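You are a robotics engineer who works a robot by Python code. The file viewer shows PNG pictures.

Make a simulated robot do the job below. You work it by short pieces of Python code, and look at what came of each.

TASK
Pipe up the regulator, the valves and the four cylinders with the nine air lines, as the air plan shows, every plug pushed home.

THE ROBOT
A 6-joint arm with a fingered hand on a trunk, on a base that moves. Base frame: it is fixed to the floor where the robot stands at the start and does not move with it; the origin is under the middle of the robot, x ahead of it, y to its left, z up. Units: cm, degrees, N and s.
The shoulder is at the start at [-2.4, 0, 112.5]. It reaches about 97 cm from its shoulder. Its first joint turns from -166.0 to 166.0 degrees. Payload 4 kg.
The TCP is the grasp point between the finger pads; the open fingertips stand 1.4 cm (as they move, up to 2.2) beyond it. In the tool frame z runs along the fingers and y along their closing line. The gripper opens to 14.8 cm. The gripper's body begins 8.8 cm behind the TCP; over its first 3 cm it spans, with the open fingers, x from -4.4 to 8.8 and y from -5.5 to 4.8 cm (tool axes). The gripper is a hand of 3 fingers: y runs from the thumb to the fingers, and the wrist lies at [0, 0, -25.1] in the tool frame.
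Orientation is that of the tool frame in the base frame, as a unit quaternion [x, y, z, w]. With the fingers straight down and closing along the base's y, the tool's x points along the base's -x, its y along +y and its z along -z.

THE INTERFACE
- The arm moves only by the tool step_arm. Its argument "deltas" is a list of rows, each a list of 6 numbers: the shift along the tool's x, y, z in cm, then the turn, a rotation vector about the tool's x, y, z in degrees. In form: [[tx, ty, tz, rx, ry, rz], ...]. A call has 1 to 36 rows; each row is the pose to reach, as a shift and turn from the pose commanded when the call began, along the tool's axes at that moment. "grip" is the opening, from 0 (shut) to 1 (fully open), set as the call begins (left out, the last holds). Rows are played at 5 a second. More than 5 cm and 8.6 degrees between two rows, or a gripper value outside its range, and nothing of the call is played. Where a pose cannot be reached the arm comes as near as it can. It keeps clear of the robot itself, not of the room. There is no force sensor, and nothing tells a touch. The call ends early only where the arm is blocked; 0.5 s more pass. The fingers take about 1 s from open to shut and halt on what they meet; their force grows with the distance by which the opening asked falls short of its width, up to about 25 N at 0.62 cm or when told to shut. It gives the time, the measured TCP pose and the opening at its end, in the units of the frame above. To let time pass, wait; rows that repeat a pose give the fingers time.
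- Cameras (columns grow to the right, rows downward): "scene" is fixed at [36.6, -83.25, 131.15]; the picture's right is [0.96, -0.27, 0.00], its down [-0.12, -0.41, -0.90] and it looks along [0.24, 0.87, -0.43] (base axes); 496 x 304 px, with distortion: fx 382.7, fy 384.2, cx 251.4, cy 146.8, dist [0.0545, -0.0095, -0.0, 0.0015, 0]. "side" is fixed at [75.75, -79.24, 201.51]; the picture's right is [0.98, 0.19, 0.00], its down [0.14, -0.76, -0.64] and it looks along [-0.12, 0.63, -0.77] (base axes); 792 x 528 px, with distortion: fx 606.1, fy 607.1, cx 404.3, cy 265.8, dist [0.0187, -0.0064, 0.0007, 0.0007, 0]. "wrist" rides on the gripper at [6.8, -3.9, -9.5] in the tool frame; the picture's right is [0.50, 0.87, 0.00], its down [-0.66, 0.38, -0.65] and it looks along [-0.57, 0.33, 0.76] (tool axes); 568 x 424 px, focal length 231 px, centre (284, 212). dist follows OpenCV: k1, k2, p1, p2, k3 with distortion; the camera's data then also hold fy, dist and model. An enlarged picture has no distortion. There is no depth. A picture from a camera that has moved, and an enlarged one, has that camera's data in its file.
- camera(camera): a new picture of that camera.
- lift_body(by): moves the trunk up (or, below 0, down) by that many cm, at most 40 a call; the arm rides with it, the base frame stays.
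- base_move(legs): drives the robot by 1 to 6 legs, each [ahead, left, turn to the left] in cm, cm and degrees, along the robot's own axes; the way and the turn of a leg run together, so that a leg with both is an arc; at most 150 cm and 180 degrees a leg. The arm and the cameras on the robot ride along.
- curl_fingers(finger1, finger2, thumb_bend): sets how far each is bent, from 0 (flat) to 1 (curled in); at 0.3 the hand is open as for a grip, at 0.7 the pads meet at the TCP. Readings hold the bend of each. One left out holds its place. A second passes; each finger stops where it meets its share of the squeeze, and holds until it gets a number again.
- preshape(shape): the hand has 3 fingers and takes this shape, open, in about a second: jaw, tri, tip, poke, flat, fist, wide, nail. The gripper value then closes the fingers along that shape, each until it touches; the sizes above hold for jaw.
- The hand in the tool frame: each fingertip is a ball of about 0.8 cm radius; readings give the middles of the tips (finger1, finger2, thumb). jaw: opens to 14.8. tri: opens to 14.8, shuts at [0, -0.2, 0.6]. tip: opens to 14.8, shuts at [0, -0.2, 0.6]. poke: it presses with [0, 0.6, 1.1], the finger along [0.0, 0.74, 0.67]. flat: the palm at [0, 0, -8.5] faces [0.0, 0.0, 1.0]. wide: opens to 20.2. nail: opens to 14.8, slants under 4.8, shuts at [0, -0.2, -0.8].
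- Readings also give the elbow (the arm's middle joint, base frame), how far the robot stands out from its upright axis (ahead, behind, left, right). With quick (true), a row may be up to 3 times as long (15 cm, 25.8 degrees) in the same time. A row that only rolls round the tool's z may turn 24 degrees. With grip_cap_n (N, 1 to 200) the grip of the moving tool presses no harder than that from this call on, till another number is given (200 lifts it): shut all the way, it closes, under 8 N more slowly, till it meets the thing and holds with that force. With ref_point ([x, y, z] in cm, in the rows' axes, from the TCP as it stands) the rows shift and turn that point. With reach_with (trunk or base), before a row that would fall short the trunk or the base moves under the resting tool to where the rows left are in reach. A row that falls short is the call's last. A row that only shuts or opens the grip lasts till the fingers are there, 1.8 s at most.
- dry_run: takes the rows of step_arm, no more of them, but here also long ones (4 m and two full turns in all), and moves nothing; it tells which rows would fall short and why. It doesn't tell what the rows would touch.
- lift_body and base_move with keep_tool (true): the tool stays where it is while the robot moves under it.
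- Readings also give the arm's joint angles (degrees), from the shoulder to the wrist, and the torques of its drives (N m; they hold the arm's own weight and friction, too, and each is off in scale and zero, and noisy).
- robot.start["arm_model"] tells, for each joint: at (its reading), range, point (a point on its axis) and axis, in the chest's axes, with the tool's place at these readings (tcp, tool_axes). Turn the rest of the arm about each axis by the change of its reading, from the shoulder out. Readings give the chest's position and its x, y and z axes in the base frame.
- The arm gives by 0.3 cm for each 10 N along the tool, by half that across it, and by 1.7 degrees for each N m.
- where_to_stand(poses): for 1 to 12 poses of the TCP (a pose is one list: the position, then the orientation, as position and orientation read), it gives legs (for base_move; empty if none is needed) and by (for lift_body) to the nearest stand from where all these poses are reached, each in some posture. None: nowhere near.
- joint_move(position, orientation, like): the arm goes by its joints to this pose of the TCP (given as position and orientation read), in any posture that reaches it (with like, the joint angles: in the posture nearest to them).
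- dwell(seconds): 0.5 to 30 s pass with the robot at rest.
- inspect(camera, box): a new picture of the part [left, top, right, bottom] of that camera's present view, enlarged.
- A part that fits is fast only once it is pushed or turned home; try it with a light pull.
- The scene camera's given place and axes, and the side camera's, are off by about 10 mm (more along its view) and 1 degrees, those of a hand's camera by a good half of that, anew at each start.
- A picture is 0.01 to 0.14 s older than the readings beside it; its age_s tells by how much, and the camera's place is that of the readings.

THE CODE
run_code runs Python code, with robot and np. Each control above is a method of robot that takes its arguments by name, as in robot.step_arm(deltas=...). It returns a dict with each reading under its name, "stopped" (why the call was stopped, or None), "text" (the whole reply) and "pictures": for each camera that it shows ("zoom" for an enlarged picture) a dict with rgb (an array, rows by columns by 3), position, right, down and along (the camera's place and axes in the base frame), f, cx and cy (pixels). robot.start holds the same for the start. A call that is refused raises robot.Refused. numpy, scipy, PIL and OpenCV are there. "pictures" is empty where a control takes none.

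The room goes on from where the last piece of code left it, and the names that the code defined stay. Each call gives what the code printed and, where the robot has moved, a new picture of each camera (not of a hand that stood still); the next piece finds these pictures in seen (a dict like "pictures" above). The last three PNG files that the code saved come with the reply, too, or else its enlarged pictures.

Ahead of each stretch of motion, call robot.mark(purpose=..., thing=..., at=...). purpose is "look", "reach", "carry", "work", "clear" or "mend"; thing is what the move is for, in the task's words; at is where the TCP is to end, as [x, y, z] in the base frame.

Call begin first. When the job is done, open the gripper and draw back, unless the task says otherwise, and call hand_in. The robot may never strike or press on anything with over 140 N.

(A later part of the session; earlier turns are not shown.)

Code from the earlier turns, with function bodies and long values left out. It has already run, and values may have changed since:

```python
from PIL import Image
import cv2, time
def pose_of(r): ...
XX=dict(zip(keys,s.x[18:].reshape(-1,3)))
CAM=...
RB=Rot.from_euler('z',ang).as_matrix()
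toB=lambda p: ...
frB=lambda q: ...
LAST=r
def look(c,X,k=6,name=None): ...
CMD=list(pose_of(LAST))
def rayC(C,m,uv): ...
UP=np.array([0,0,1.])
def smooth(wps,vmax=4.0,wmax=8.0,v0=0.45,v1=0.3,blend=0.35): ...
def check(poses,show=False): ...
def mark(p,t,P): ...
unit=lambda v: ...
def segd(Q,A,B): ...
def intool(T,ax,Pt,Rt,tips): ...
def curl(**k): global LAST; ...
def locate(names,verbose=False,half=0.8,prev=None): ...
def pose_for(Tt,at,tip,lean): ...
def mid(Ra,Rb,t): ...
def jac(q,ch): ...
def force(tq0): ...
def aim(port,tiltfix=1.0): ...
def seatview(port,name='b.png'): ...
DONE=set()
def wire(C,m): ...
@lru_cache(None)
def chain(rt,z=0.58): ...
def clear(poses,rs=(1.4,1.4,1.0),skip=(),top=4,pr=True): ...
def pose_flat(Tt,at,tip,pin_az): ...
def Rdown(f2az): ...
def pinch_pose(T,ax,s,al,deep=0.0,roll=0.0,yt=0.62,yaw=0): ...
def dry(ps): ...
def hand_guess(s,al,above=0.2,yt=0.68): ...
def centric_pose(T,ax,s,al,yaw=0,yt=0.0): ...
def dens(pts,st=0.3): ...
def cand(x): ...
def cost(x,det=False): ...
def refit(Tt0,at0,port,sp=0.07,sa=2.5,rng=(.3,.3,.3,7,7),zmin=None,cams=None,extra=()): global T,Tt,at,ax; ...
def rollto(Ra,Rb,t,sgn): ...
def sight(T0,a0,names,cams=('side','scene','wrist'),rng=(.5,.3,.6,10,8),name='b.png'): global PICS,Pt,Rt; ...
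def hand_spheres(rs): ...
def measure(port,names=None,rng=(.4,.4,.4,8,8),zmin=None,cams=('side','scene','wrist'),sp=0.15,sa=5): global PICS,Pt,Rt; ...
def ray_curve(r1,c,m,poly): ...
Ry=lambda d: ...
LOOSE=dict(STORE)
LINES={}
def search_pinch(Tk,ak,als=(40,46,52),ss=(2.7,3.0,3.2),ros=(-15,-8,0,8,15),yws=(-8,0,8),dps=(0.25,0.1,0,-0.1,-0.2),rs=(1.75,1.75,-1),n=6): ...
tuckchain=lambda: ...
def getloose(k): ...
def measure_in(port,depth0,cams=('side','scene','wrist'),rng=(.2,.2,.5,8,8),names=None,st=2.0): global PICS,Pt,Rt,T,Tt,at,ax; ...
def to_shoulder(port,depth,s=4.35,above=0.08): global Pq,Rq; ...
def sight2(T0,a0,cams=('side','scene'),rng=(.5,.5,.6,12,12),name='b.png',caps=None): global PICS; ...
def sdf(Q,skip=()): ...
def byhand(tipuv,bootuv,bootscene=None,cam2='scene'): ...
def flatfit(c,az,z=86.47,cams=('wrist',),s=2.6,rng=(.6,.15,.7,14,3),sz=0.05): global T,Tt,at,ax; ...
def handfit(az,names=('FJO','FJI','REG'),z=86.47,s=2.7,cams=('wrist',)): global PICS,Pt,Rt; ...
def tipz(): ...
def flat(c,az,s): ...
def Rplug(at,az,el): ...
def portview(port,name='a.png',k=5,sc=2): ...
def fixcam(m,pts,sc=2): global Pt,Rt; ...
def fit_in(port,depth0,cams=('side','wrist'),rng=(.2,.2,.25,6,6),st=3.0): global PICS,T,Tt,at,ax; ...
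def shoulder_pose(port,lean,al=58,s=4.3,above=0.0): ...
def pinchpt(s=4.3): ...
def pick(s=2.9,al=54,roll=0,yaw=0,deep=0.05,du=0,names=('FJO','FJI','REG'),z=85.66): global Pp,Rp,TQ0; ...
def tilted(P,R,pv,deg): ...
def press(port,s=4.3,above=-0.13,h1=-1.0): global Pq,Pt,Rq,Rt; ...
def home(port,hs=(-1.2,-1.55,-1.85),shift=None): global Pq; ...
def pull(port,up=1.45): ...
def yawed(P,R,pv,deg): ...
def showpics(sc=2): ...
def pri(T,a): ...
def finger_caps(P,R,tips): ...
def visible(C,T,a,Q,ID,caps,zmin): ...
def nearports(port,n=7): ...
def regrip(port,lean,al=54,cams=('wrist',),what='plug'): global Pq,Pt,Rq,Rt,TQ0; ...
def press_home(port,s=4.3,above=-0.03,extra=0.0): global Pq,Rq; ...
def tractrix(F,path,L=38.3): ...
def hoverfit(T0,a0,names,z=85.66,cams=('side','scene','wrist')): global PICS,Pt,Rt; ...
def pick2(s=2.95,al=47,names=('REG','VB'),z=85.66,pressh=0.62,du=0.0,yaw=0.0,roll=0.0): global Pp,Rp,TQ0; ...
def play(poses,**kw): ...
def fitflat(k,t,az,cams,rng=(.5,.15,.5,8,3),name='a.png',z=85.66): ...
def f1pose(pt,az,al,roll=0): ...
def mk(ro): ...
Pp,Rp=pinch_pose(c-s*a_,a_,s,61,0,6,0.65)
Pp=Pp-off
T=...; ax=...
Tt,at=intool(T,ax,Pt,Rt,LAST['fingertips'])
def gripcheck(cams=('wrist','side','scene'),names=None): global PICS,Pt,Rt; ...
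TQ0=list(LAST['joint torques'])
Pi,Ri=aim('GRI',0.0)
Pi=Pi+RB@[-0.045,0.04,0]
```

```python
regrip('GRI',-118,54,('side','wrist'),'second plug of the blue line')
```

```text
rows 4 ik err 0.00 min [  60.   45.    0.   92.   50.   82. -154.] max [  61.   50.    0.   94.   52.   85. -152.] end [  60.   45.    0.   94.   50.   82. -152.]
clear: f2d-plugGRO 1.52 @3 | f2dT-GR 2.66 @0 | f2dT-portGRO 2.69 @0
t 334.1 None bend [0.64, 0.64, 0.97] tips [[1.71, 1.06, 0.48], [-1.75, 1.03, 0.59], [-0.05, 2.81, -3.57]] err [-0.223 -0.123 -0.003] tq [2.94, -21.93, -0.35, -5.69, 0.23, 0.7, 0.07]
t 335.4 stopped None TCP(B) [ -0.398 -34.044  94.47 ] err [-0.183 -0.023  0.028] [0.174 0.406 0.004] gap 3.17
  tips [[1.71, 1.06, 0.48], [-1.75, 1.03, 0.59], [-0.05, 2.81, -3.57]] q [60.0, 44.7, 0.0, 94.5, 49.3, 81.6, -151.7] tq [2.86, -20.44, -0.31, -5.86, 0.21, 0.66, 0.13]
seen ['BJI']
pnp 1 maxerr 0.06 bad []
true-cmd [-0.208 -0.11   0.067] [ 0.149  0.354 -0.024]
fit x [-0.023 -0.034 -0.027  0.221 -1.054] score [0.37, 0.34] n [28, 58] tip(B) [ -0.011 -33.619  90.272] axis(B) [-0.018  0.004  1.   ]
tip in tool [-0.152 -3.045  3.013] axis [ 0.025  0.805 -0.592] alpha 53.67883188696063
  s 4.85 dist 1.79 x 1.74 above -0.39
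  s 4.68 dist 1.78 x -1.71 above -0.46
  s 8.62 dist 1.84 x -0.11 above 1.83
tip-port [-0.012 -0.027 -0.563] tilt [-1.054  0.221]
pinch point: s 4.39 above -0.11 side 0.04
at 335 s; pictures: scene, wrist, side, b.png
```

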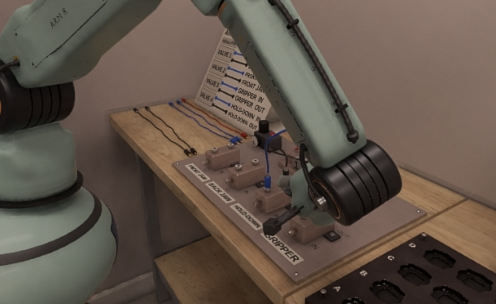

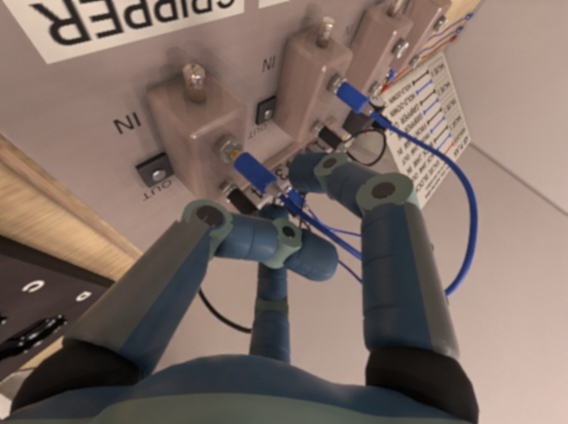

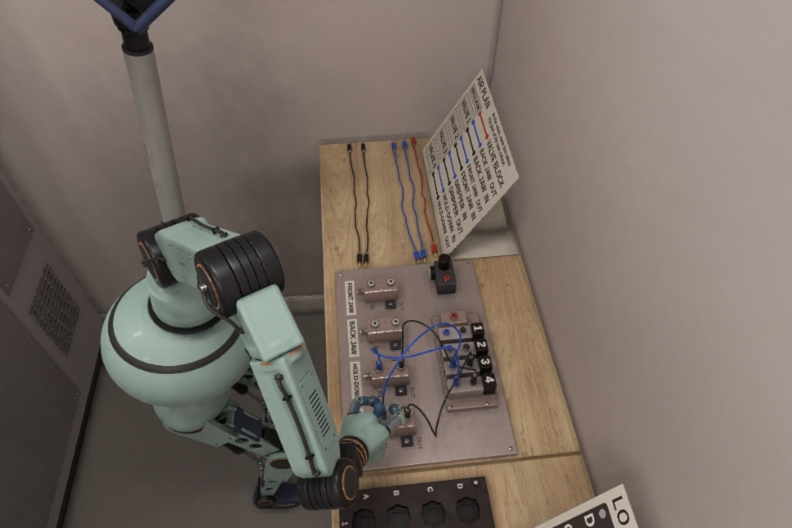

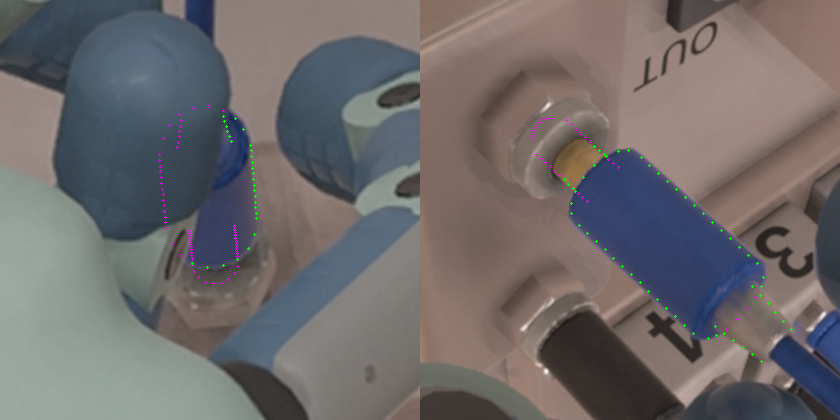

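```python
press_home('GRI')
```

```text
t 336.0 stopped None TCP(B) [ -0.323 -34.108  94.41 ] err [-0.112 -0.     0.056] [0.174 0.406 0.004] gap 3.17
  tips [[1.71, 1.06, 0.48], [-1.75, 1.03, 0.59], [-0.05, 2.81, -3.57]] q [60.0, 45.0, 0.0, 94.0, 49.2, 81.7, -151.6] tq [3.03, -21.09, -0.26, -5.57, 0.39, 0.59, 0.09]
t 337.1 None bend [0.71, 0.71, 1.0] tips [[0.83, 0.28, 0.24], [-0.81, 0.3, 0.28], [0.03, 2.68, -3.62]] err [-0.127  0.057  0.166] tq [3.83, -19.44, -0.16, -5.82, -0.15, -0.32, 0.06]
t 338.6 stopped None TCP(B) [ -0.457 -34.203  93.25 ] err [-0.31  -0.103  0.703] [ 0.368 -0.062 -0.045] gap 3.09
  tips [[0.86, 0.91, 0.38], [-0.8, 0.81, 0.37], [0.03, 2.68, -3.62]] q [59.9, 46.6, 0.0, 93.7, 49.7, 81.1, -152.5] tq [3.31, -11.51, -0.22, -3.43, -1.71, -3.18, 0.12]
F [ 0.861  1.514 19.999]
at 339 s; pictures: scene, wrist, side, a.png
```

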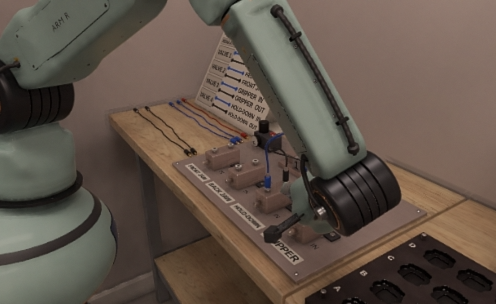

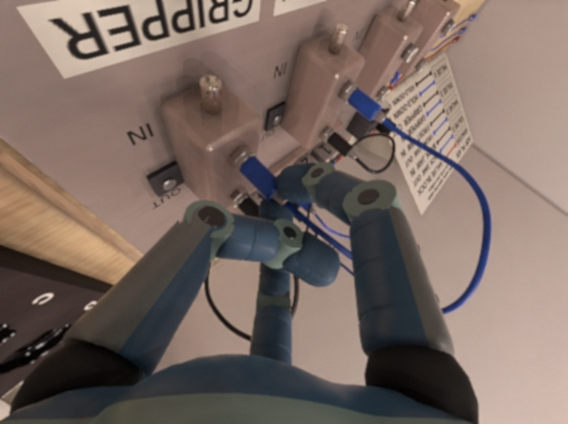

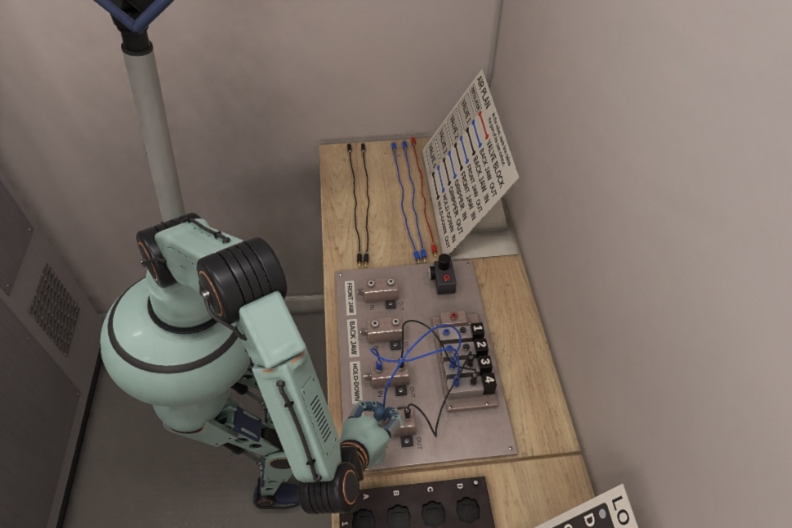

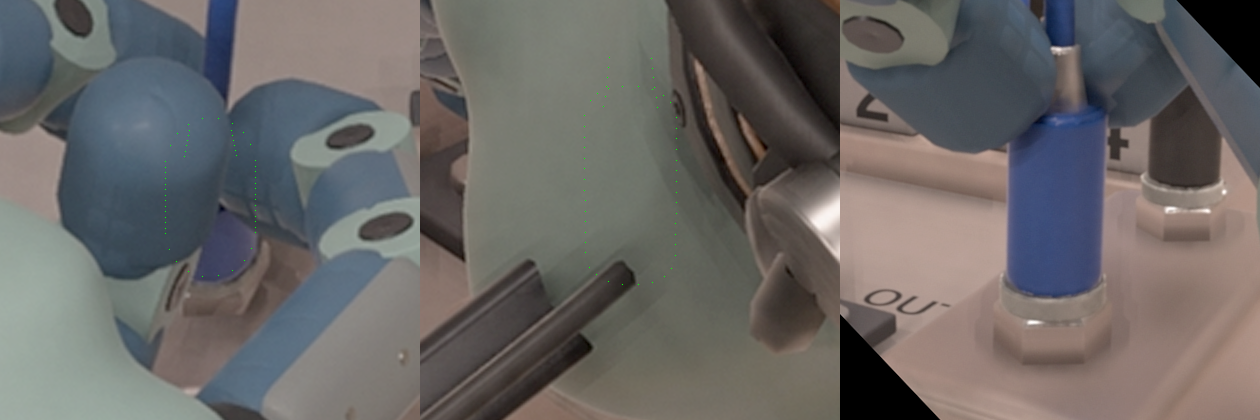

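```python
pull('GRI',1.45)
ms=look('side',frB([8,-20,97]),3.6,'a.png');ml=look('side',frB([7,14,86]),5,'c.png')
```

```text
t 339.6 stopped None TCP(B) [ -0.243 -33.777  93.91 ] err [-0.213  0.103 -0.087] [ 0.194  0.454 -0.098] gap 3.3
  tips [[0.87, 0.16, 0.25], [-0.84, -0.01, 0.31], [0.0, 2.72, -3.6]] q [59.6, 45.1, 0.0, 94.6, 49.6, 81.0, -151.9] tq [4.02, -21.57, -0.17, -6.84, 0.36, 0.76, 0.11]
F [ 0.768  2.289 -2.512]
at 340 s; pictures: scene, wrist, side, b.png, a.png, c.png
```

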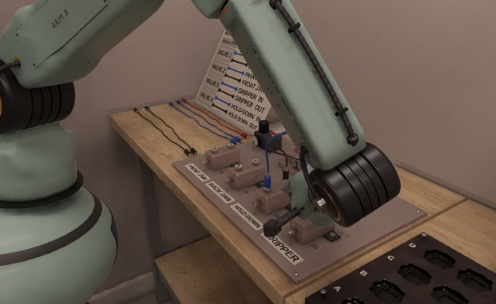

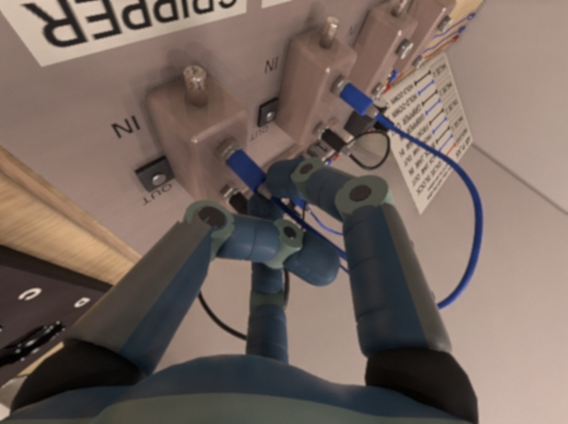

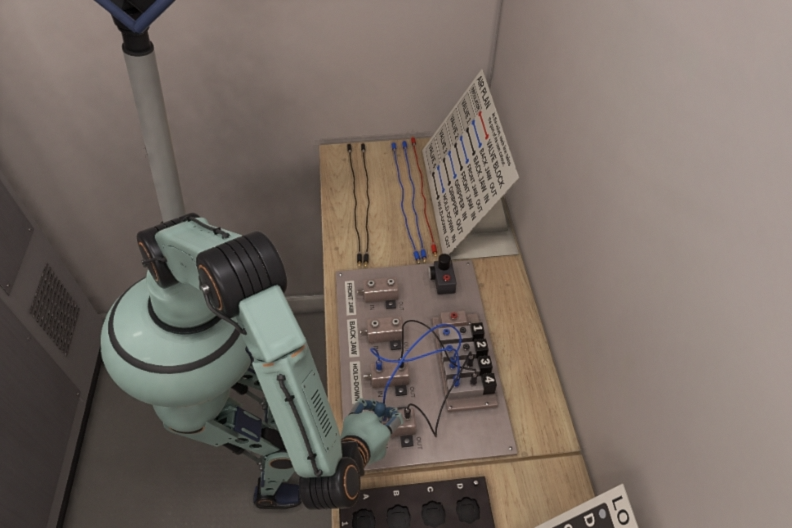

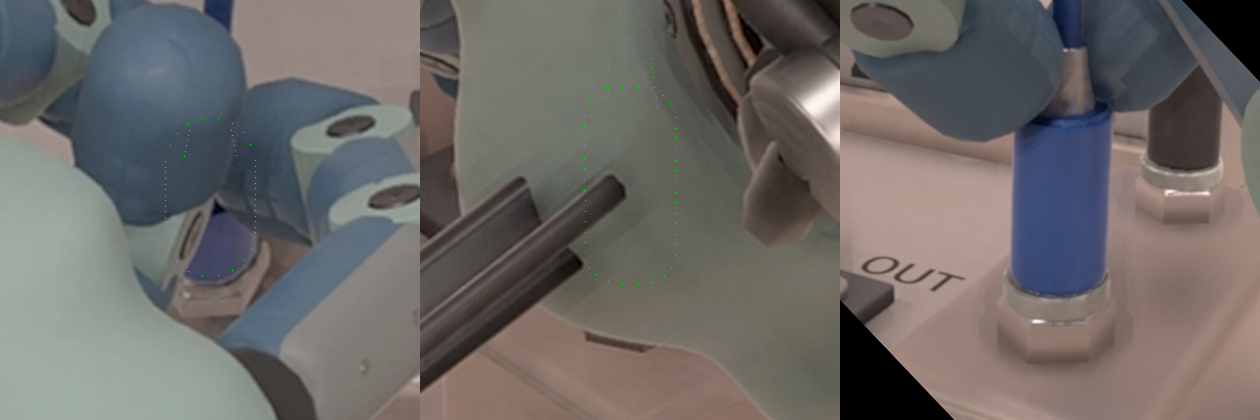

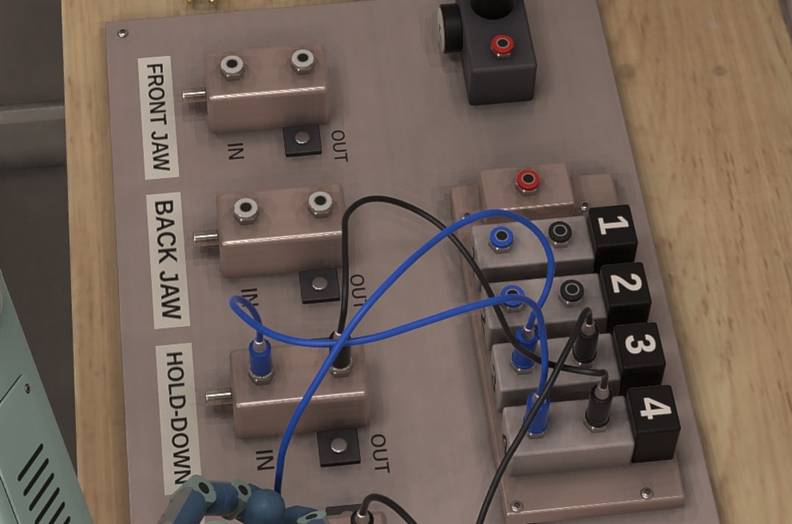

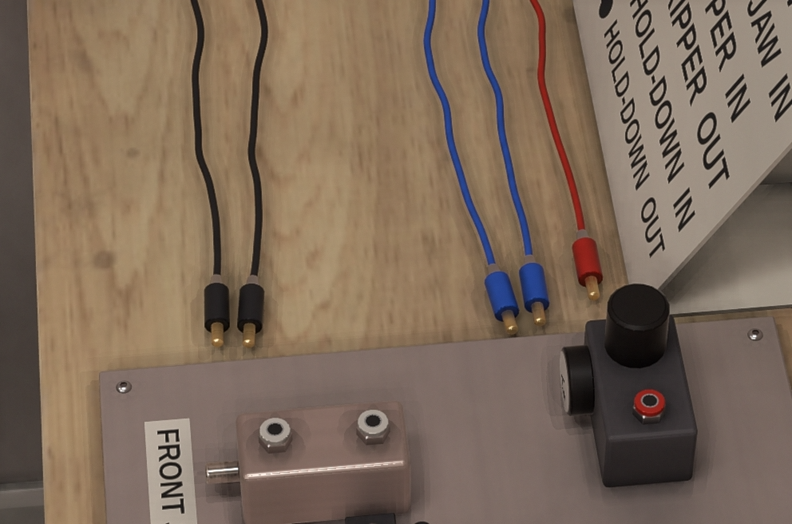

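```python
DONE.add('GRI')
Pt,Rt=pose_of(LAST)
for k,t,az in (('k2',(-2.35,9.7),87),('k3',(-0.81,9.4),83),('b3',(12.45,8.8),99),('b4',(13.88,9.3),90),('red',(16.84,10.72),90)):
    PICS={'side':look('side',frB([t[0],t[1]+2,85.7]),6)};fitflat(k,t,az,('side',),name='a.png' if k=='k3' else None,rng=(.3,.1,.4,6,2))
m=look('scene',frB([26,30,99]),3);Image.fromarray(cv2.resize(m['rgb'],None,fx=2,fy=2,interpolation=cv2.INTER_CUBIC)).save('b.png')
m=look('side',frB([26,30,99]),4,'c.png')
```

```text
fit x [ 0.007  0.006 -0.036 -0.205 -0.247] score [0.49] n [78] tip(B) [-2.34   9.664 85.671] axis(B) [ 0.049  0.999 -0.004]
fit x [-0.01   0.004  0.05  -0.12  -0.201] score [0.49] n [78] tip(B) [-0.812  9.451 85.669] axis(B) [ 0.12   0.993 -0.004]
fit x [ 0.069  0.001  0.098  2.614 -0.004] score [0.41] n [78] tip(B) [12.449  8.9   85.661] axis(B) [-0.111  0.994 -0.   ]
fit x [ 0.004  0.008 -0.019 -0.32  -0.384] score [0.41] n [78] tip(B) [13.89   9.281 85.676] axis(B) [-0.006  1.    -0.007]
fit x [-0.011 -0.001 -0.047 -0.37   0.048] score [0.42] n [78] tip(B) [16.837 10.673 85.658] axis(B) [-0.006  1.     0.001]
at 340 s; pictures: a.png, b.png, c.png
```

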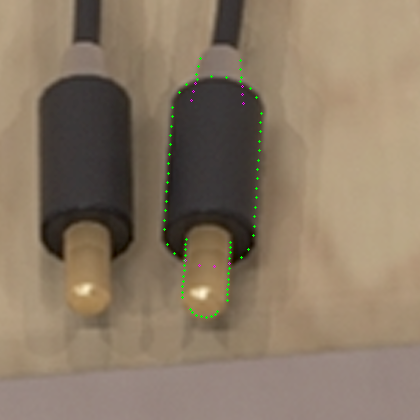

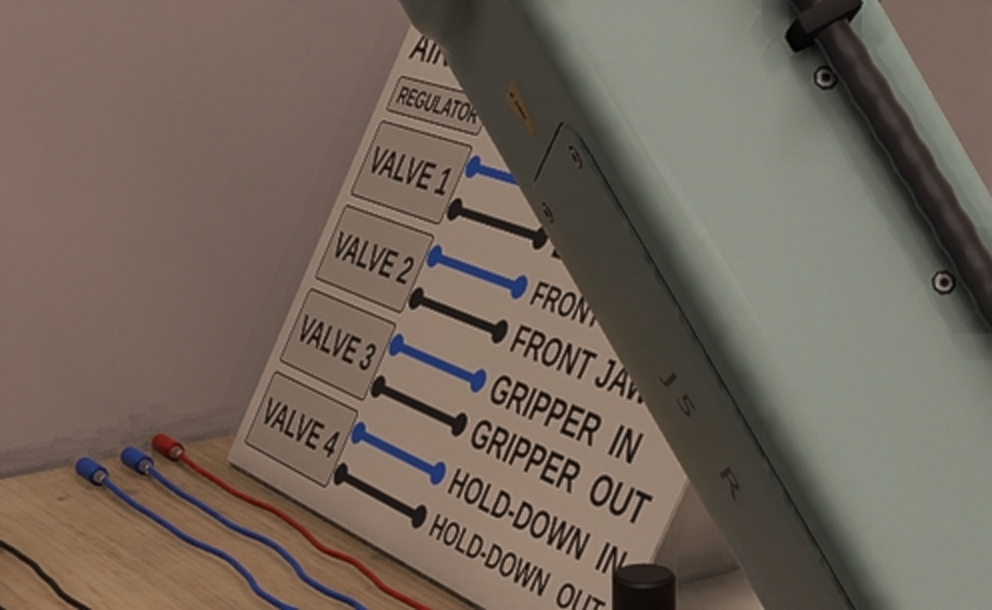

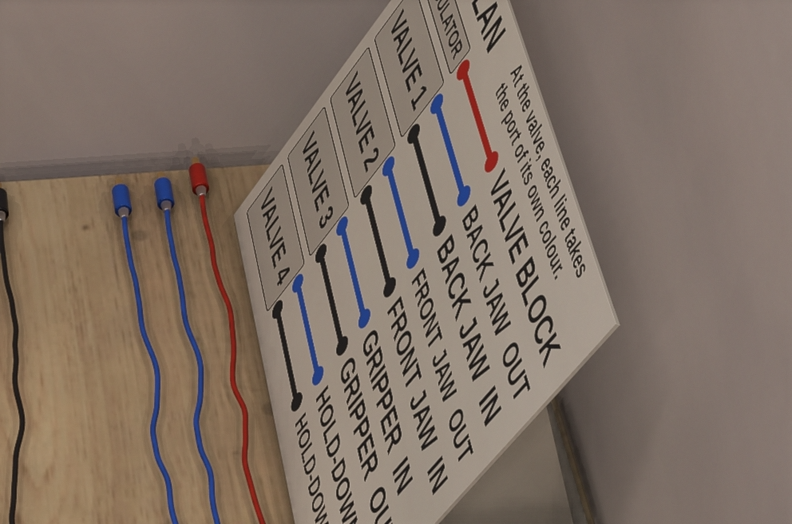

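```python
def tippose(fi,pt,az,al,roll=0,off=None,tip=None):
    t,a=flat(np.zeros(3),az,0);_,R=pinch_pose(t,a,0,al,0,roll)
    tip=np.array([1.5*(1 if fi==0 else -1),.85,.6]) if tip is None else np.array(tip)
    return pt-R@tip-(RB@[0.05,-0.1,0.03] if off is None else off),R
t3,a3=getloose('k3');t2,a2=getloose('k2');c=t3+3.0*a3;w=c-t2;g=c-0.55*(w-(w@a2)*a2);print(toB(g),np.linalg.norm(w-(w@a2)*a2))
Pg,Rg=tippose(0,g+2.3*UP,88,54)
P0,R0=CMD[0].copy(),CMD[1].copy();a54=hand_guess(3,54)[1]
wps=[(P0-2.5*R0[:,2],R0),(frB([-5.5,-36.5,100]),Rplug(a54,62,75)),(frB([-9.5,-26,104]),Rplug(a54,68,52)),(frB([-9,-10,103]),Rplug(a54,78,32)),(frB([-4,6,95]),Rplug(a54,86,12)),(Pg+RB@[0,-0.5,1.5],Rg),(Pg,Rg)]
ps=smooth(wps,vmax=4);print(check(ps,True));o=clear(ps[1:],(1.8,1.8,-1),top=5)
```

```text
[-1.414 12.476 85.658] 1.7509714968183985
rows 19 ik err 0.00 min [ -40.  -10.    0.   92.  -35.   43. -151.] max [ 63.  45.   0. 139.  48.  83. -22.] end [-40.  38.   0. 106. -35.  62. -22.]
[[  61.   45.    0.   92.   48.   83. -151.]
 [  62.   39.    0.   96.   44.   80. -149.]
 [  63.   32.    0.  100.   39.   76. -147.]
 [  61.   24.    0.  108.   35.   70. -145.]
 [  57.   15.    0.  116.   31.   63. -142.]
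 [  52.    6.    0.  123.   25.   58. -135.]
 [  45.   -0.    0.  129.   21.   53. -128.]
 [  36.   -5.    0.  133.   16.   49. -118.]
 [  25.   -9.    0.  137.    8.   45. -105.]
 [  13.  -10.    0.  139.   -1.   44.  -89.]
 [   1.   -8.    0.  139.   -9.   43.  -73.]
 [ -10.   -4.    0.  138.  -17.   43.  -58.]
 [ -18.    2.    0.  135.  -23.   44.  -46.]
 [ -26.    9.    0.  131.  -27.   47.  -37.]
 [ -32.   16.    0.  126.  -30.   50.  -31.]
 [ -36.   24.    0.  119.  -32.   55.  -26.]
 [ -38.   31.    0.  112.  -34.   60.  -24.]
 [ -40.   36.    0.  107.  -35.   63.  -22.]
 [ -40.   38.    0.  106.  -35.   62.  -22.]]
True
clear: f1dT-loosek2 0.94 @17 | f1dT-loosek3 1.08 @17 | f1dT-table 2.03 @17 | f2dT-plugGRI 2.55 @0 | f2dT-board 3.91 @17
at 340 s; pictures: none, as the robot has not moved
```

```python
mark('clear','second plug of the blue line',wps[1][0])
curl(finger1=0.652,finger2=0.652)
mark('reach','first plug of the next black line',Pg-2*UP)
play(ps)
Pt,Rt=locate(['FJI','FJO','BJI','BJO','REG','VB','S1'])
X=t3+2*a3;PICS={c:look(c,X,6 if c!='wrist' else 3) for c in ('side','scene','wrist')}
t3,a3=fitflat('k3',LOOSE['k3'][0],83,('side','scene','wrist'),name='c.png',rng=(.3,.1,.4,6,2))
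print(toB(Pt+Rt@LAST['fingertips'][0]),toB(g))
ms=look('side',frB([9,-22,98]),3.6,'a.png');mc=look('scene',frB([9,-22,98]),3);Image.fromarray(cv2.resize((255*(mc['rgb']/255.)**0.75).astype('u1'),None,fx=2,fy=2,interpolation=cv2.INTER_CUBIC)).save('b.png')
```

```text
t 340.7 None bend [0.65, 0.65, 0.99] tips [[1.47, 0.95, 0.52], [-1.45, 0.82, 0.58], [0.08, 2.66, -3.5]] err [-0.244  0.07   0.193] tq [2.07, -20.63, -0.12, -5.28, 0.33, 0.59, 0.08]
t 344.9 stopped None TCP(B) [-0.065 12.047 88.99 ] err [-0.088 -0.142  0.076] [-0.124  0.528  0.289] gap 3.18
  tips [[1.47, 0.95, 0.52], [-1.45, 0.82, 0.58], [0.08, 2.66, -3.5]] q [-39.9, 37.5, 0.0, 106.4, -34.5, 62.4, -22.4] tq [-1.09, -19.89, -0.17, -5.18, -0.31, 0.39, 0.13]
seen ['FJI', 'FJO', 'BJO', 'REG', 'VB']
pnp 5 maxerr 0.36 bad []
true-cmd [-0.083 -0.134  0.065] [-0.133  0.703  0.176]
fit x [ 0.007 -0.003 -0.015 -0.045  0.343] score [0.46, 0.56, 0.31] n [78, 72, 42] tip(B) [-0.806  9.435 85.649] axis(B) [0.121 0.993 0.006]
[-1.526 12.562 88.017] [-1.414 12.476 85.658]
at 345 s; pictures: scene, wrist, side, c.png, a.png, b.png
```

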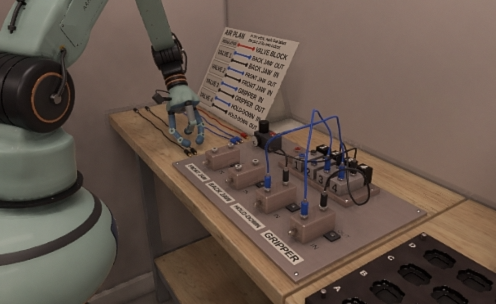

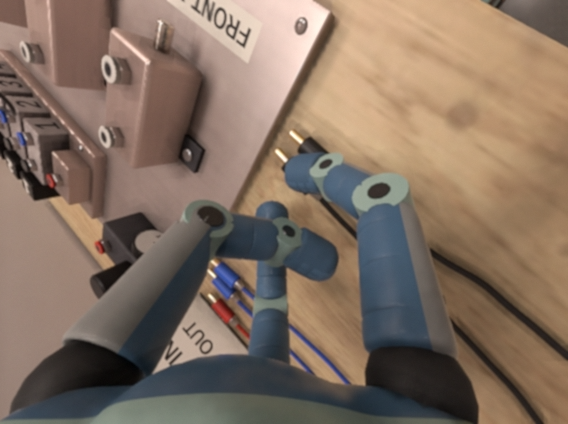

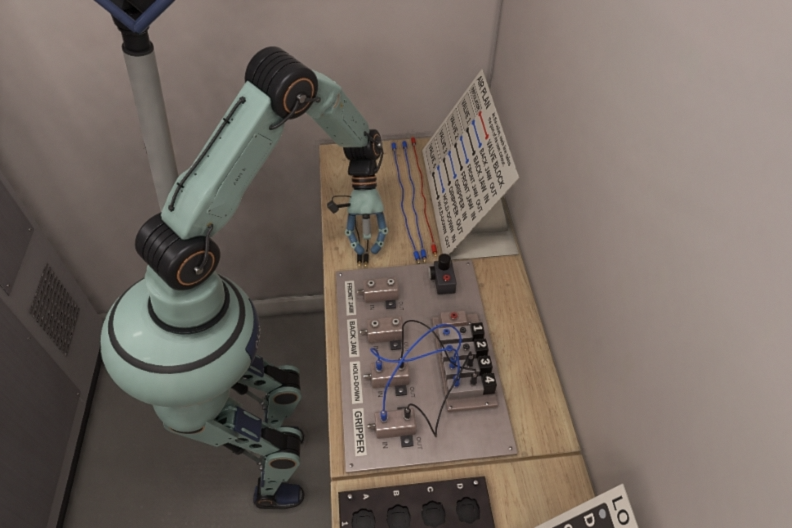

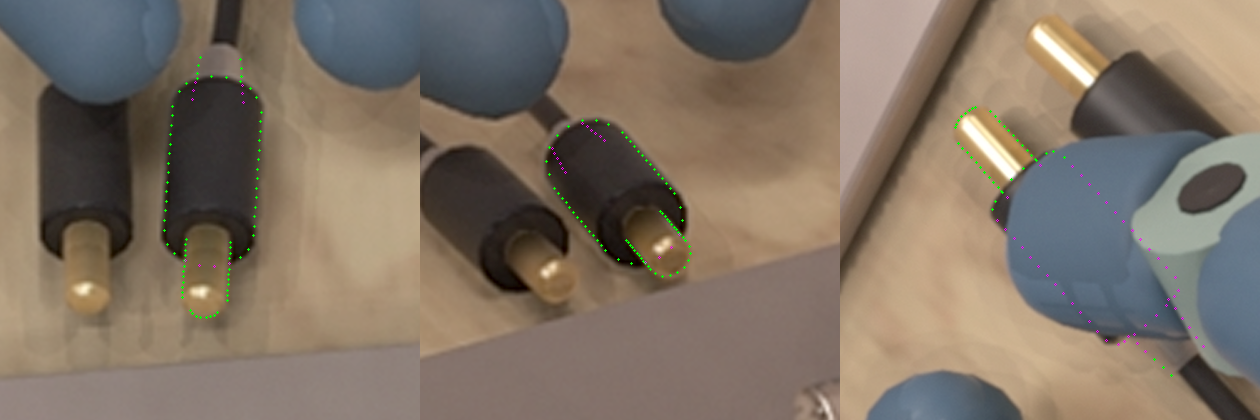

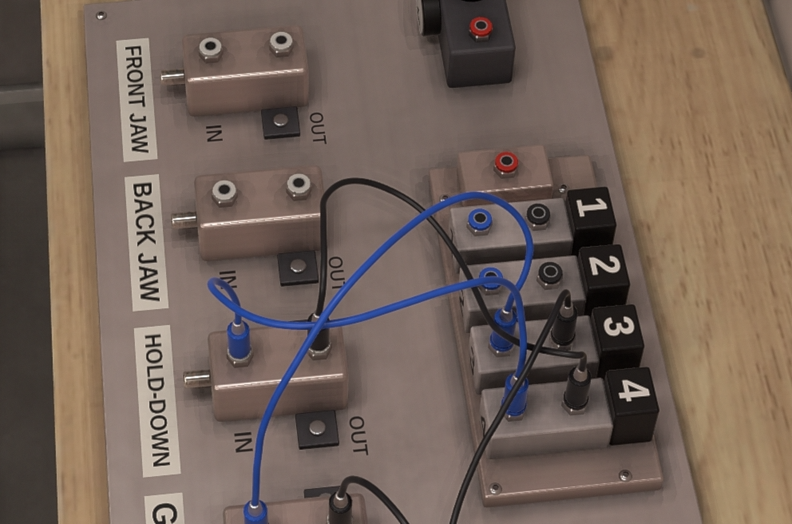

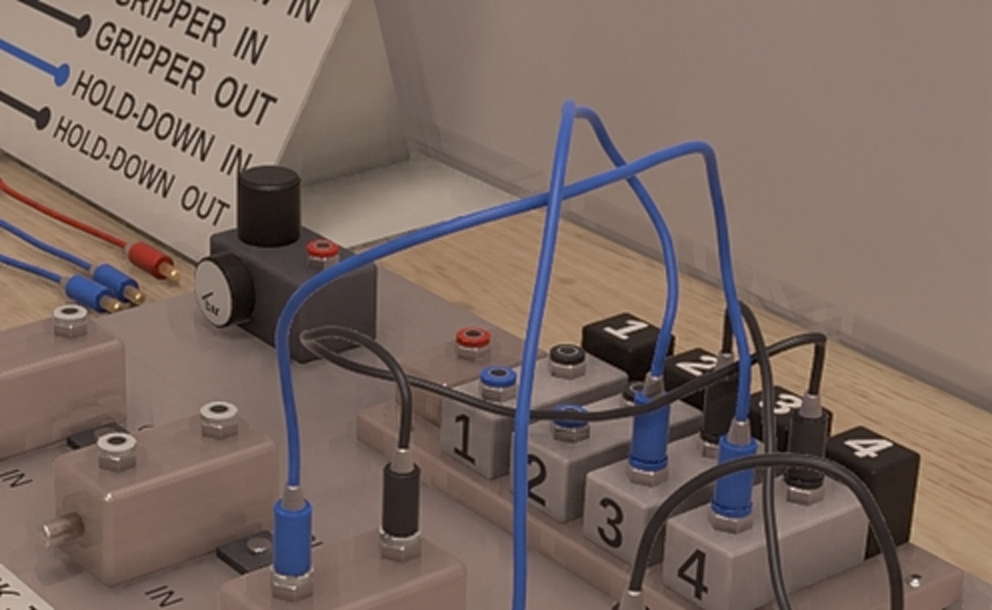

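```python
def trace(ms,mc,segs,start=None,end=None):
    out=[]
    for sp,poly in segs:
        for uv in sp:
            p,e=ray_curve(rayC(CAM['side'],ms,uv),'scene',mc,np.array(poly)/2);out.append(p);print(uv,p.round(1),round(e,1))
    return out
o=trace(ms,mc,[([(520,280),(530,250),(525,220),(500,200)],[(654,372),(668,330),(672,280),(665,235),(640,190),(610,150),(585,112),(570,104)]),([(440,208),(400,240),(360,280),(320,325),(285,375),(263,430)],[(570,104),(562,140),(550,220),(537,300),(526,390),(520,480),(520,600)])])
LINES['b1']=dens([toB(XX['V3b']+3.2*UP)]+o+[toB(XX['GRI']+3.2*UP)])
o=trace(ms,mc,[([(522,350),(520,315),(512,290)],[(738,420),(742,370),(735,310),(722,250),(714,190),(708,150)]),([(480,284),(420,302),(350,321),(290,325),(240,315),(215,295)],[(708,150),(680,150),(600,180),(540,203),(440,228),(360,258),(305,290),(285,330),(285,380)])])
LINES['b2']=dens([toB(XX['V4b']+3.2*UP)]+o+[[-0.2,-22,97],toB(XX['HDI']+3.2*UP)])
print(len(LINES['b1'])*.3,len(LINES['b2'])*.3)
```

```text
(520, 280) [ 15.9 -23.3  97.1] 0.1
(530, 250) [ 16.5 -22.3  98.6] 0.2
(525, 220) [ 16.3 -21.3 100.1] 0.3
(500, 200) [ 14.8 -21.  101.9] 0.5
(440, 208) [ 11.2 -22.2 103.5] 0.1
(400, 240) [  8.6 -25.1 105.2] 0.2
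(360, 280) [  6.2 -27.5 105.6] 0.2
(320, 325) [  3.9 -29.9 105.5] 0.2
(285, 375) [  1.9 -31.7 104. ] 0.1
(263, 430) [  0.6 -32.8 100.3] 0.3
(522, 350) [ 15.4 -27.3  96.3] 0.3
(520, 315) [ 15.2 -26.6  98.9] 0.3
(512, 290) [ 14.7 -26.3 101.2] 0.1
(480, 284) [ 12.5 -27.8 104.6] 1.9
(420, 302) [  9.1 -29.2 105.7] 0.4
(350, 321) [  5.4 -30.  105.8] 0.1
(290, 325) [  2.4 -29.7 105.5] 0.2
(240, 315) [ -0.1 -28.5 104.9] 0.4
(215, 295) [ -1.2 -23.6  98.9] 0.1
38.1 38.699999999999996
at 345 s; pictures: none, as the robot has not moved
```

```python
off=Pt-CMD[0];gb=toB(g)
pr=[(0,0,87.4,88,54),(0.05,0,86.85,88,54),(0.3,0,86.55,89,53),(0.95,0.05,86.35,91,52),(1.8,0.1,86.2,94,50),(2.6,0.15,86.05,97,49),(3.1,0.2,86.0,98,48)]
seq=[tippose(0,frB([gb[0]+a,gb[1]+b,z]),az,al,0,off,LAST['fingertips'][0]) for a,b,z,az,al in pr]
o=clear([(p+off,r) for p,r in seq],(1.8,1.8,-1),top=4,skip=('loosek3',));assert o[0][1][0]>-0.35
TQ0=list(LAST['joint torques'])
play(seq);print(force(TQ0),tipz());LOOSE.pop('k3')
handfit(97,('FJI','FJO','BJO','REG','VB'),z=85.66,s=2.8,cams=('side','scene','wrist'))
```

```text
clear: f1d-loosek2 -0.23 @2 | f1dT-table 0.11 @6 | f2dT-board 3.31 @2 | f2d-looseb3 5.13 @6
t 346.8 stopped None TCP(B) [ 3.15  12.642 87.01 ] err [-0.124 -0.018  0.053] [0.013 0.569 0.012] gap 3.17
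  tips [[1.59, 0.82, 0.48], [-1.45, 0.82, 0.58], [0.08, 2.66, -3.5]] q [-41.3, 43.8, 0.0, 101.3, -43.0, 64.9, -24.3] tq [-1.61, -20.13, -0.25, -4.76, -0.38, 0.38, 0.14]
[-0.011  0.05   0.001] [86.12 86.02]
seen ['FJO', 'REG', 'VB']
pnp 3 maxerr 0.25 bad []
true-cmd [-0.125 -0.067 -0.035] [ 0.014  0.591 -0.04 ]
fit x [-0.204  0.02  -0.296  2.46  -0.257] score [0.48, 0.32, 0.38] n [74, 70, 69] tip(B) [ 3.271  9.454 85.686] axis(B) [-0.079  0.997 -0.004]
tip in tool [ 0.301 -1.499  3.01 ] axis [-0.06   0.746 -0.664] alpha 48.40951881454182
  s 3.33 dist 1.53 x 1.49 above 0.35
  s 3.45 dist 1.57 x -1.55 above 0.27
  s 7.44 dist 2.11 x 0.22 above 2.09
az 94.54139803957231
at 347 s; pictures: scene, wrist, side, b.png
```

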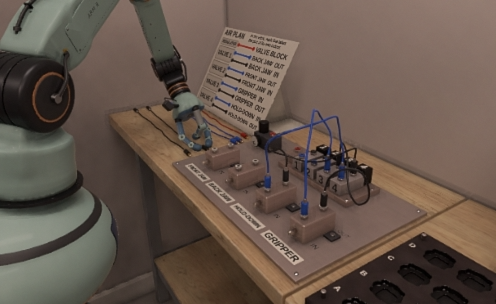

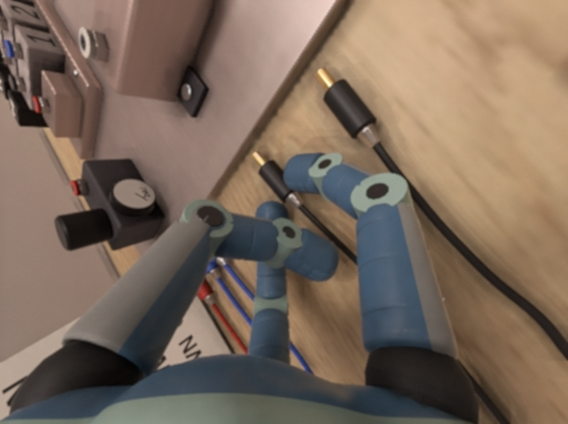

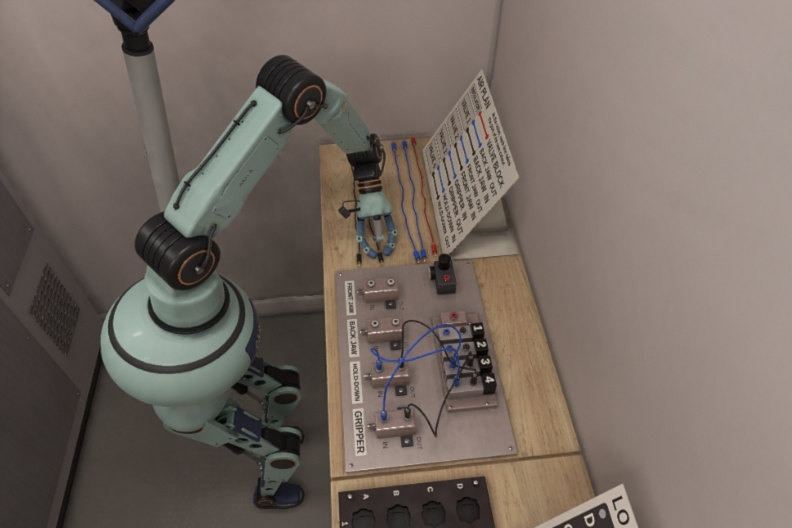

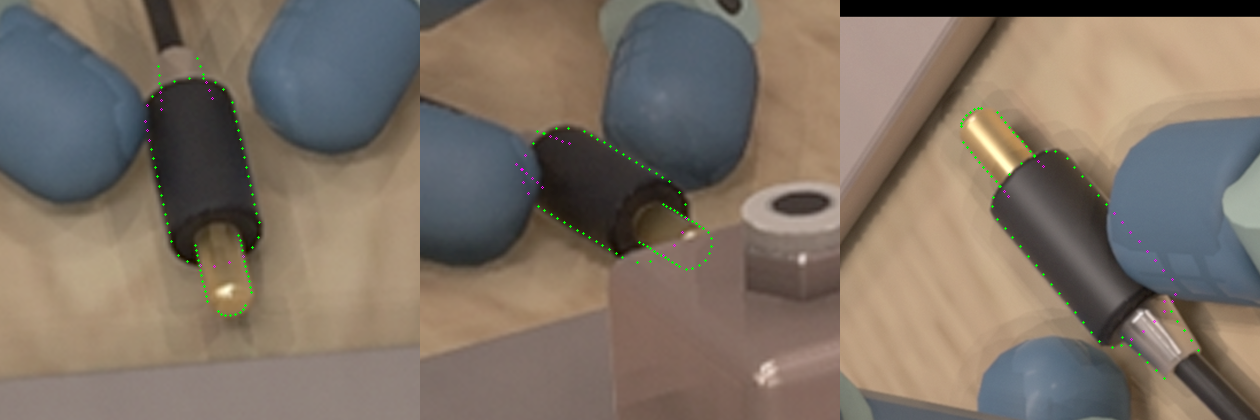

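```python
def pinch_low(s=2.95,al=47,names=('FJI','FJO','REG','VB'),z=85.66,pressh=0.62,roll=0,skip=()):
    global Pp,Rp,TQ0
    TQ0=list(LAST['joint torques']);off=Pt-CMD[0];a_=unit(ax*[1,1,0])
    Pp,Rp=pinch_pose(np.r_[T[:2],z],a_,s,al,0,roll,0.65,0);Pp=Pp-off
    tz=np.mean([(Rp@np.array(t))[2] for t in LAST['fingertips'][:2]]);Pp[2]=z+0.21-pressh-tz-off[2]
    o=clear([(Pp+off+0.55*UP,Rp)],(1.8,1.8,-1),top=3,skip=('table','board')+tuple(skip));assert o[0][1][0]>-0.15
    play([(Pp+UP*h,Rp) for h in (0.65,0.3,0.07,0)]);print('F',force(TQ0),tipz())
    curl(finger1=0.76,finger2=0.76,thumb_bend=0.98);print('F',force(TQ0),tipz())
    b=a_@RB;handfit(np.degrees(np.arctan2(b[1],b[0])),names,z=z,s=s)
pinch_low(2.9,47)
```

```text
clear: f1m-loosek2 0.75 @0 | f2m-looseb3 4.90 @0 | f2m-looseb4 6.60 @0
t 348.4 stopped None TCP(B) [ 3.072 12.352 86.7  ] err [-0.104  0.061  0.468] [ 0.017  0.121 -0.169] gap 3.17
  tips [[1.37, 0.66, 0.48], [-1.37, 0.63, 0.56], [0.08, 2.66, -3.5]] q [-40.9, 45.1, 0.0, 99.7, -41.6, 66.8, -22.6] tq [-2.16, -13.81, -0.24, -4.0, 0.79, -2.53, 0.04]
F [ 0.312 -2.619 15.718] [85.9  85.86]
t 349.3 None bend [0.69, 0.69, 1.0] tips [[1.13, 0.21, 0.38], [-1.18, 0.19, 0.54], [0.08, 2.66, -3.5]] err [-0.141  0.146  0.028] tq [-0.88, -19.79, 0.44, -3.87, -0.16, 0.16, 0.05]
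F [0.461 1.004 2.533] [85.84 85.73]
seen ['FJO', 'REG', 'VB']
pnp 3 maxerr 0.11 bad []
true-cmd [-0.15  0.01  0.05] [ 0.173  0.194 -0.115]
fit x [ 0.053  0.005 -0.157  1.008  0.025] score [0.41] n [56] tip(B) [ 3.301  9.21  85.664] axis(B) [-0.062  0.998  0.   ]
tip in tool [-0.038 -1.856  2.562] axis [-0.016  0.733 -0.68 ] alpha 47.16554356855285
  s 2.98 dist 1.23 x 1.21 above 0.19
  s 2.89 dist 1.10 x -1.10 above 0.09
  s 7.43 dist 1.39 x 0.23 above 1.37
az 93.53303887704932
at 349 s; pictures: scene, wrist, side, b.png
```

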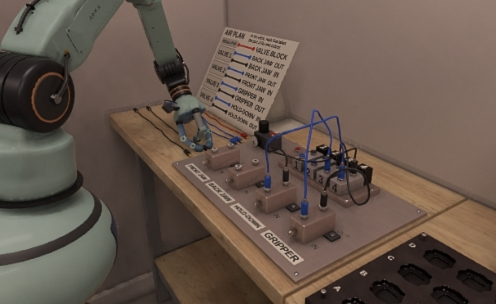

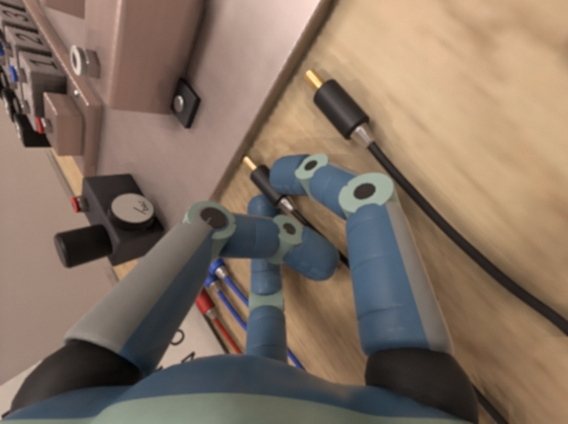

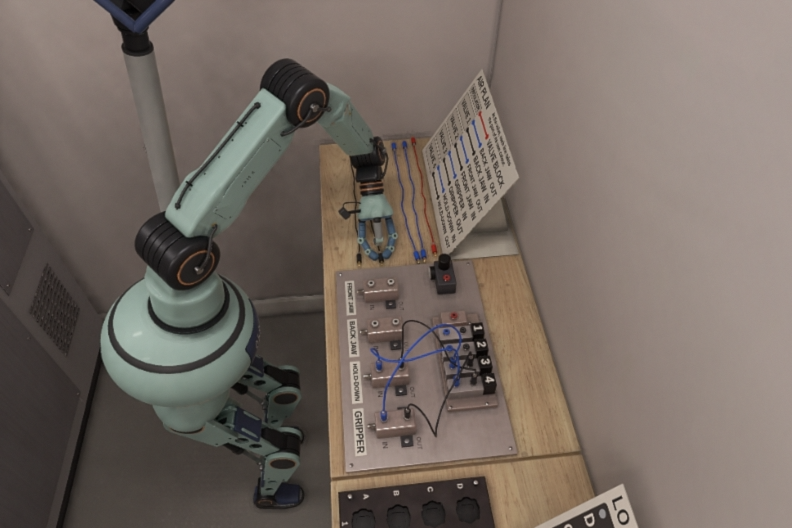

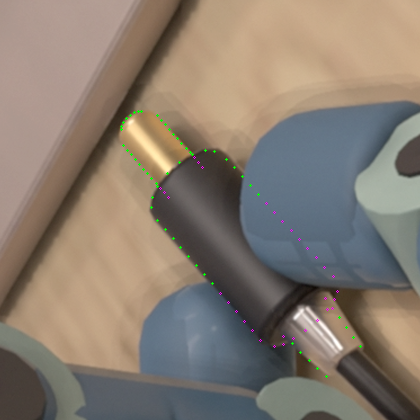

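```python
Ph,Rh=pose_for(Tt,at,XX['FJI']+1.3*UP,-95)
P0=CMD[0].copy()
wps=[(P0+RB@[0,0.1,2],CMD[1].copy()),(frB([3.8,8.5,94]),Rplug(at,92,25)),(frB([3,2.5,98]),Rplug(at,88,60)),(Ph+RB@[0.3,0.2,1.8],Rplug(at,85,85)),(Ph,Rh)]
ps=smooth(wps,vmax=3);assert check(ps);o=clear(ps[2:],(1.4,1.4,-1),top=4);assert o[0][1][0]>0.5
print([toB(p+r@Tt).round(1).tolist() for p,r in ps])
mark('carry','first plug of the black line to FRONT JAW IN',Ph)
play(ps);TQ0=list(LAST['joint torques'])
measure('FJI',sp=.35,sa=10,rng=(.7,.7,.5,14,14));portview('FJI')
```

```text
rows 14 ik err 0.00 min [ -41.   11.    0.  100.  -41.   37. -158.] max [ 22.  44.   0. 129.  60.  67. -23.] end [  22.   23.    0.  129.   60.   58. -158.]
clear: f1dT-portFJI 3.74 @11 | f1dT-board 4.49 @0 | f2dT-portFJO 4.50 @11 | f1dT-FJ 4.70 @11
[[3.5, 9.2, 87.1], [3.6, 8.4, 88.8], [3.8, 7.3, 90.1], [3.9, 6.3, 91.6], [3.8, 5.3, 92.5], [3.6, 4.3, 93.1], [3.4, 3.3, 93.7], [3.2, 2.3, 94.4], [2.9, 1.4, 94.9], [2.1, 0.9, 94.6], [1.2, 0.5, 94.2], [0.5, 0.1, 93.9], [0.1, -0.0, 93.0], [0.0, 0.0, 92.1]]
t 352.4 stopped None TCP(B) [-0.377 -0.763 95.26 ] err [-0.246 -0.154  0.024] [0.046 0.331 0.199] gap 3.21
  tips [[1.0, 0.33, 0.41], [-1.23, 0.29, 0.5], [0.08, 2.66, -3.5]] q [22.3, 22.7, 0.0, 129.1, 59.3, 58.6, -158.0] tq [1.23, -15.02, -0.14, -4.1, 0.25, 0.66, 0.12]
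seen ['FJI', 'FJO', 'VB']
pnp 3 maxerr 0.22 bad []
true-cmd [-0.22  -0.184  0.114] [-0.032  0.293  0.173]
fit x [ 0.068 -0.005  0.013  3.98  -0.073] score [0, 0.53, 0.38] n [0, 48, 55] tip(B) [-0.241 -0.2   92.263] axis(B) [0.004 0.07  0.998]
tip in tool [-0.036 -1.854  2.54 ] axis [-0.009  0.778 -0.628] alpha 51.12055867396516
  s 3.03 dist 1.10 x 1.06 above 0.29
  s 2.96 dist 1.19 x -1.17 above 0.24
  s 7.30 dist 1.88 x 0.18 above 1.87
moved in hand [ 0.002  0.002 -0.022] 3.9747052634294597  tip-port [-0.241 -0.2    1.429] tilt [0.219 4.003]
at 353 s; pictures: scene, wrist, side, b.png, a.png
```

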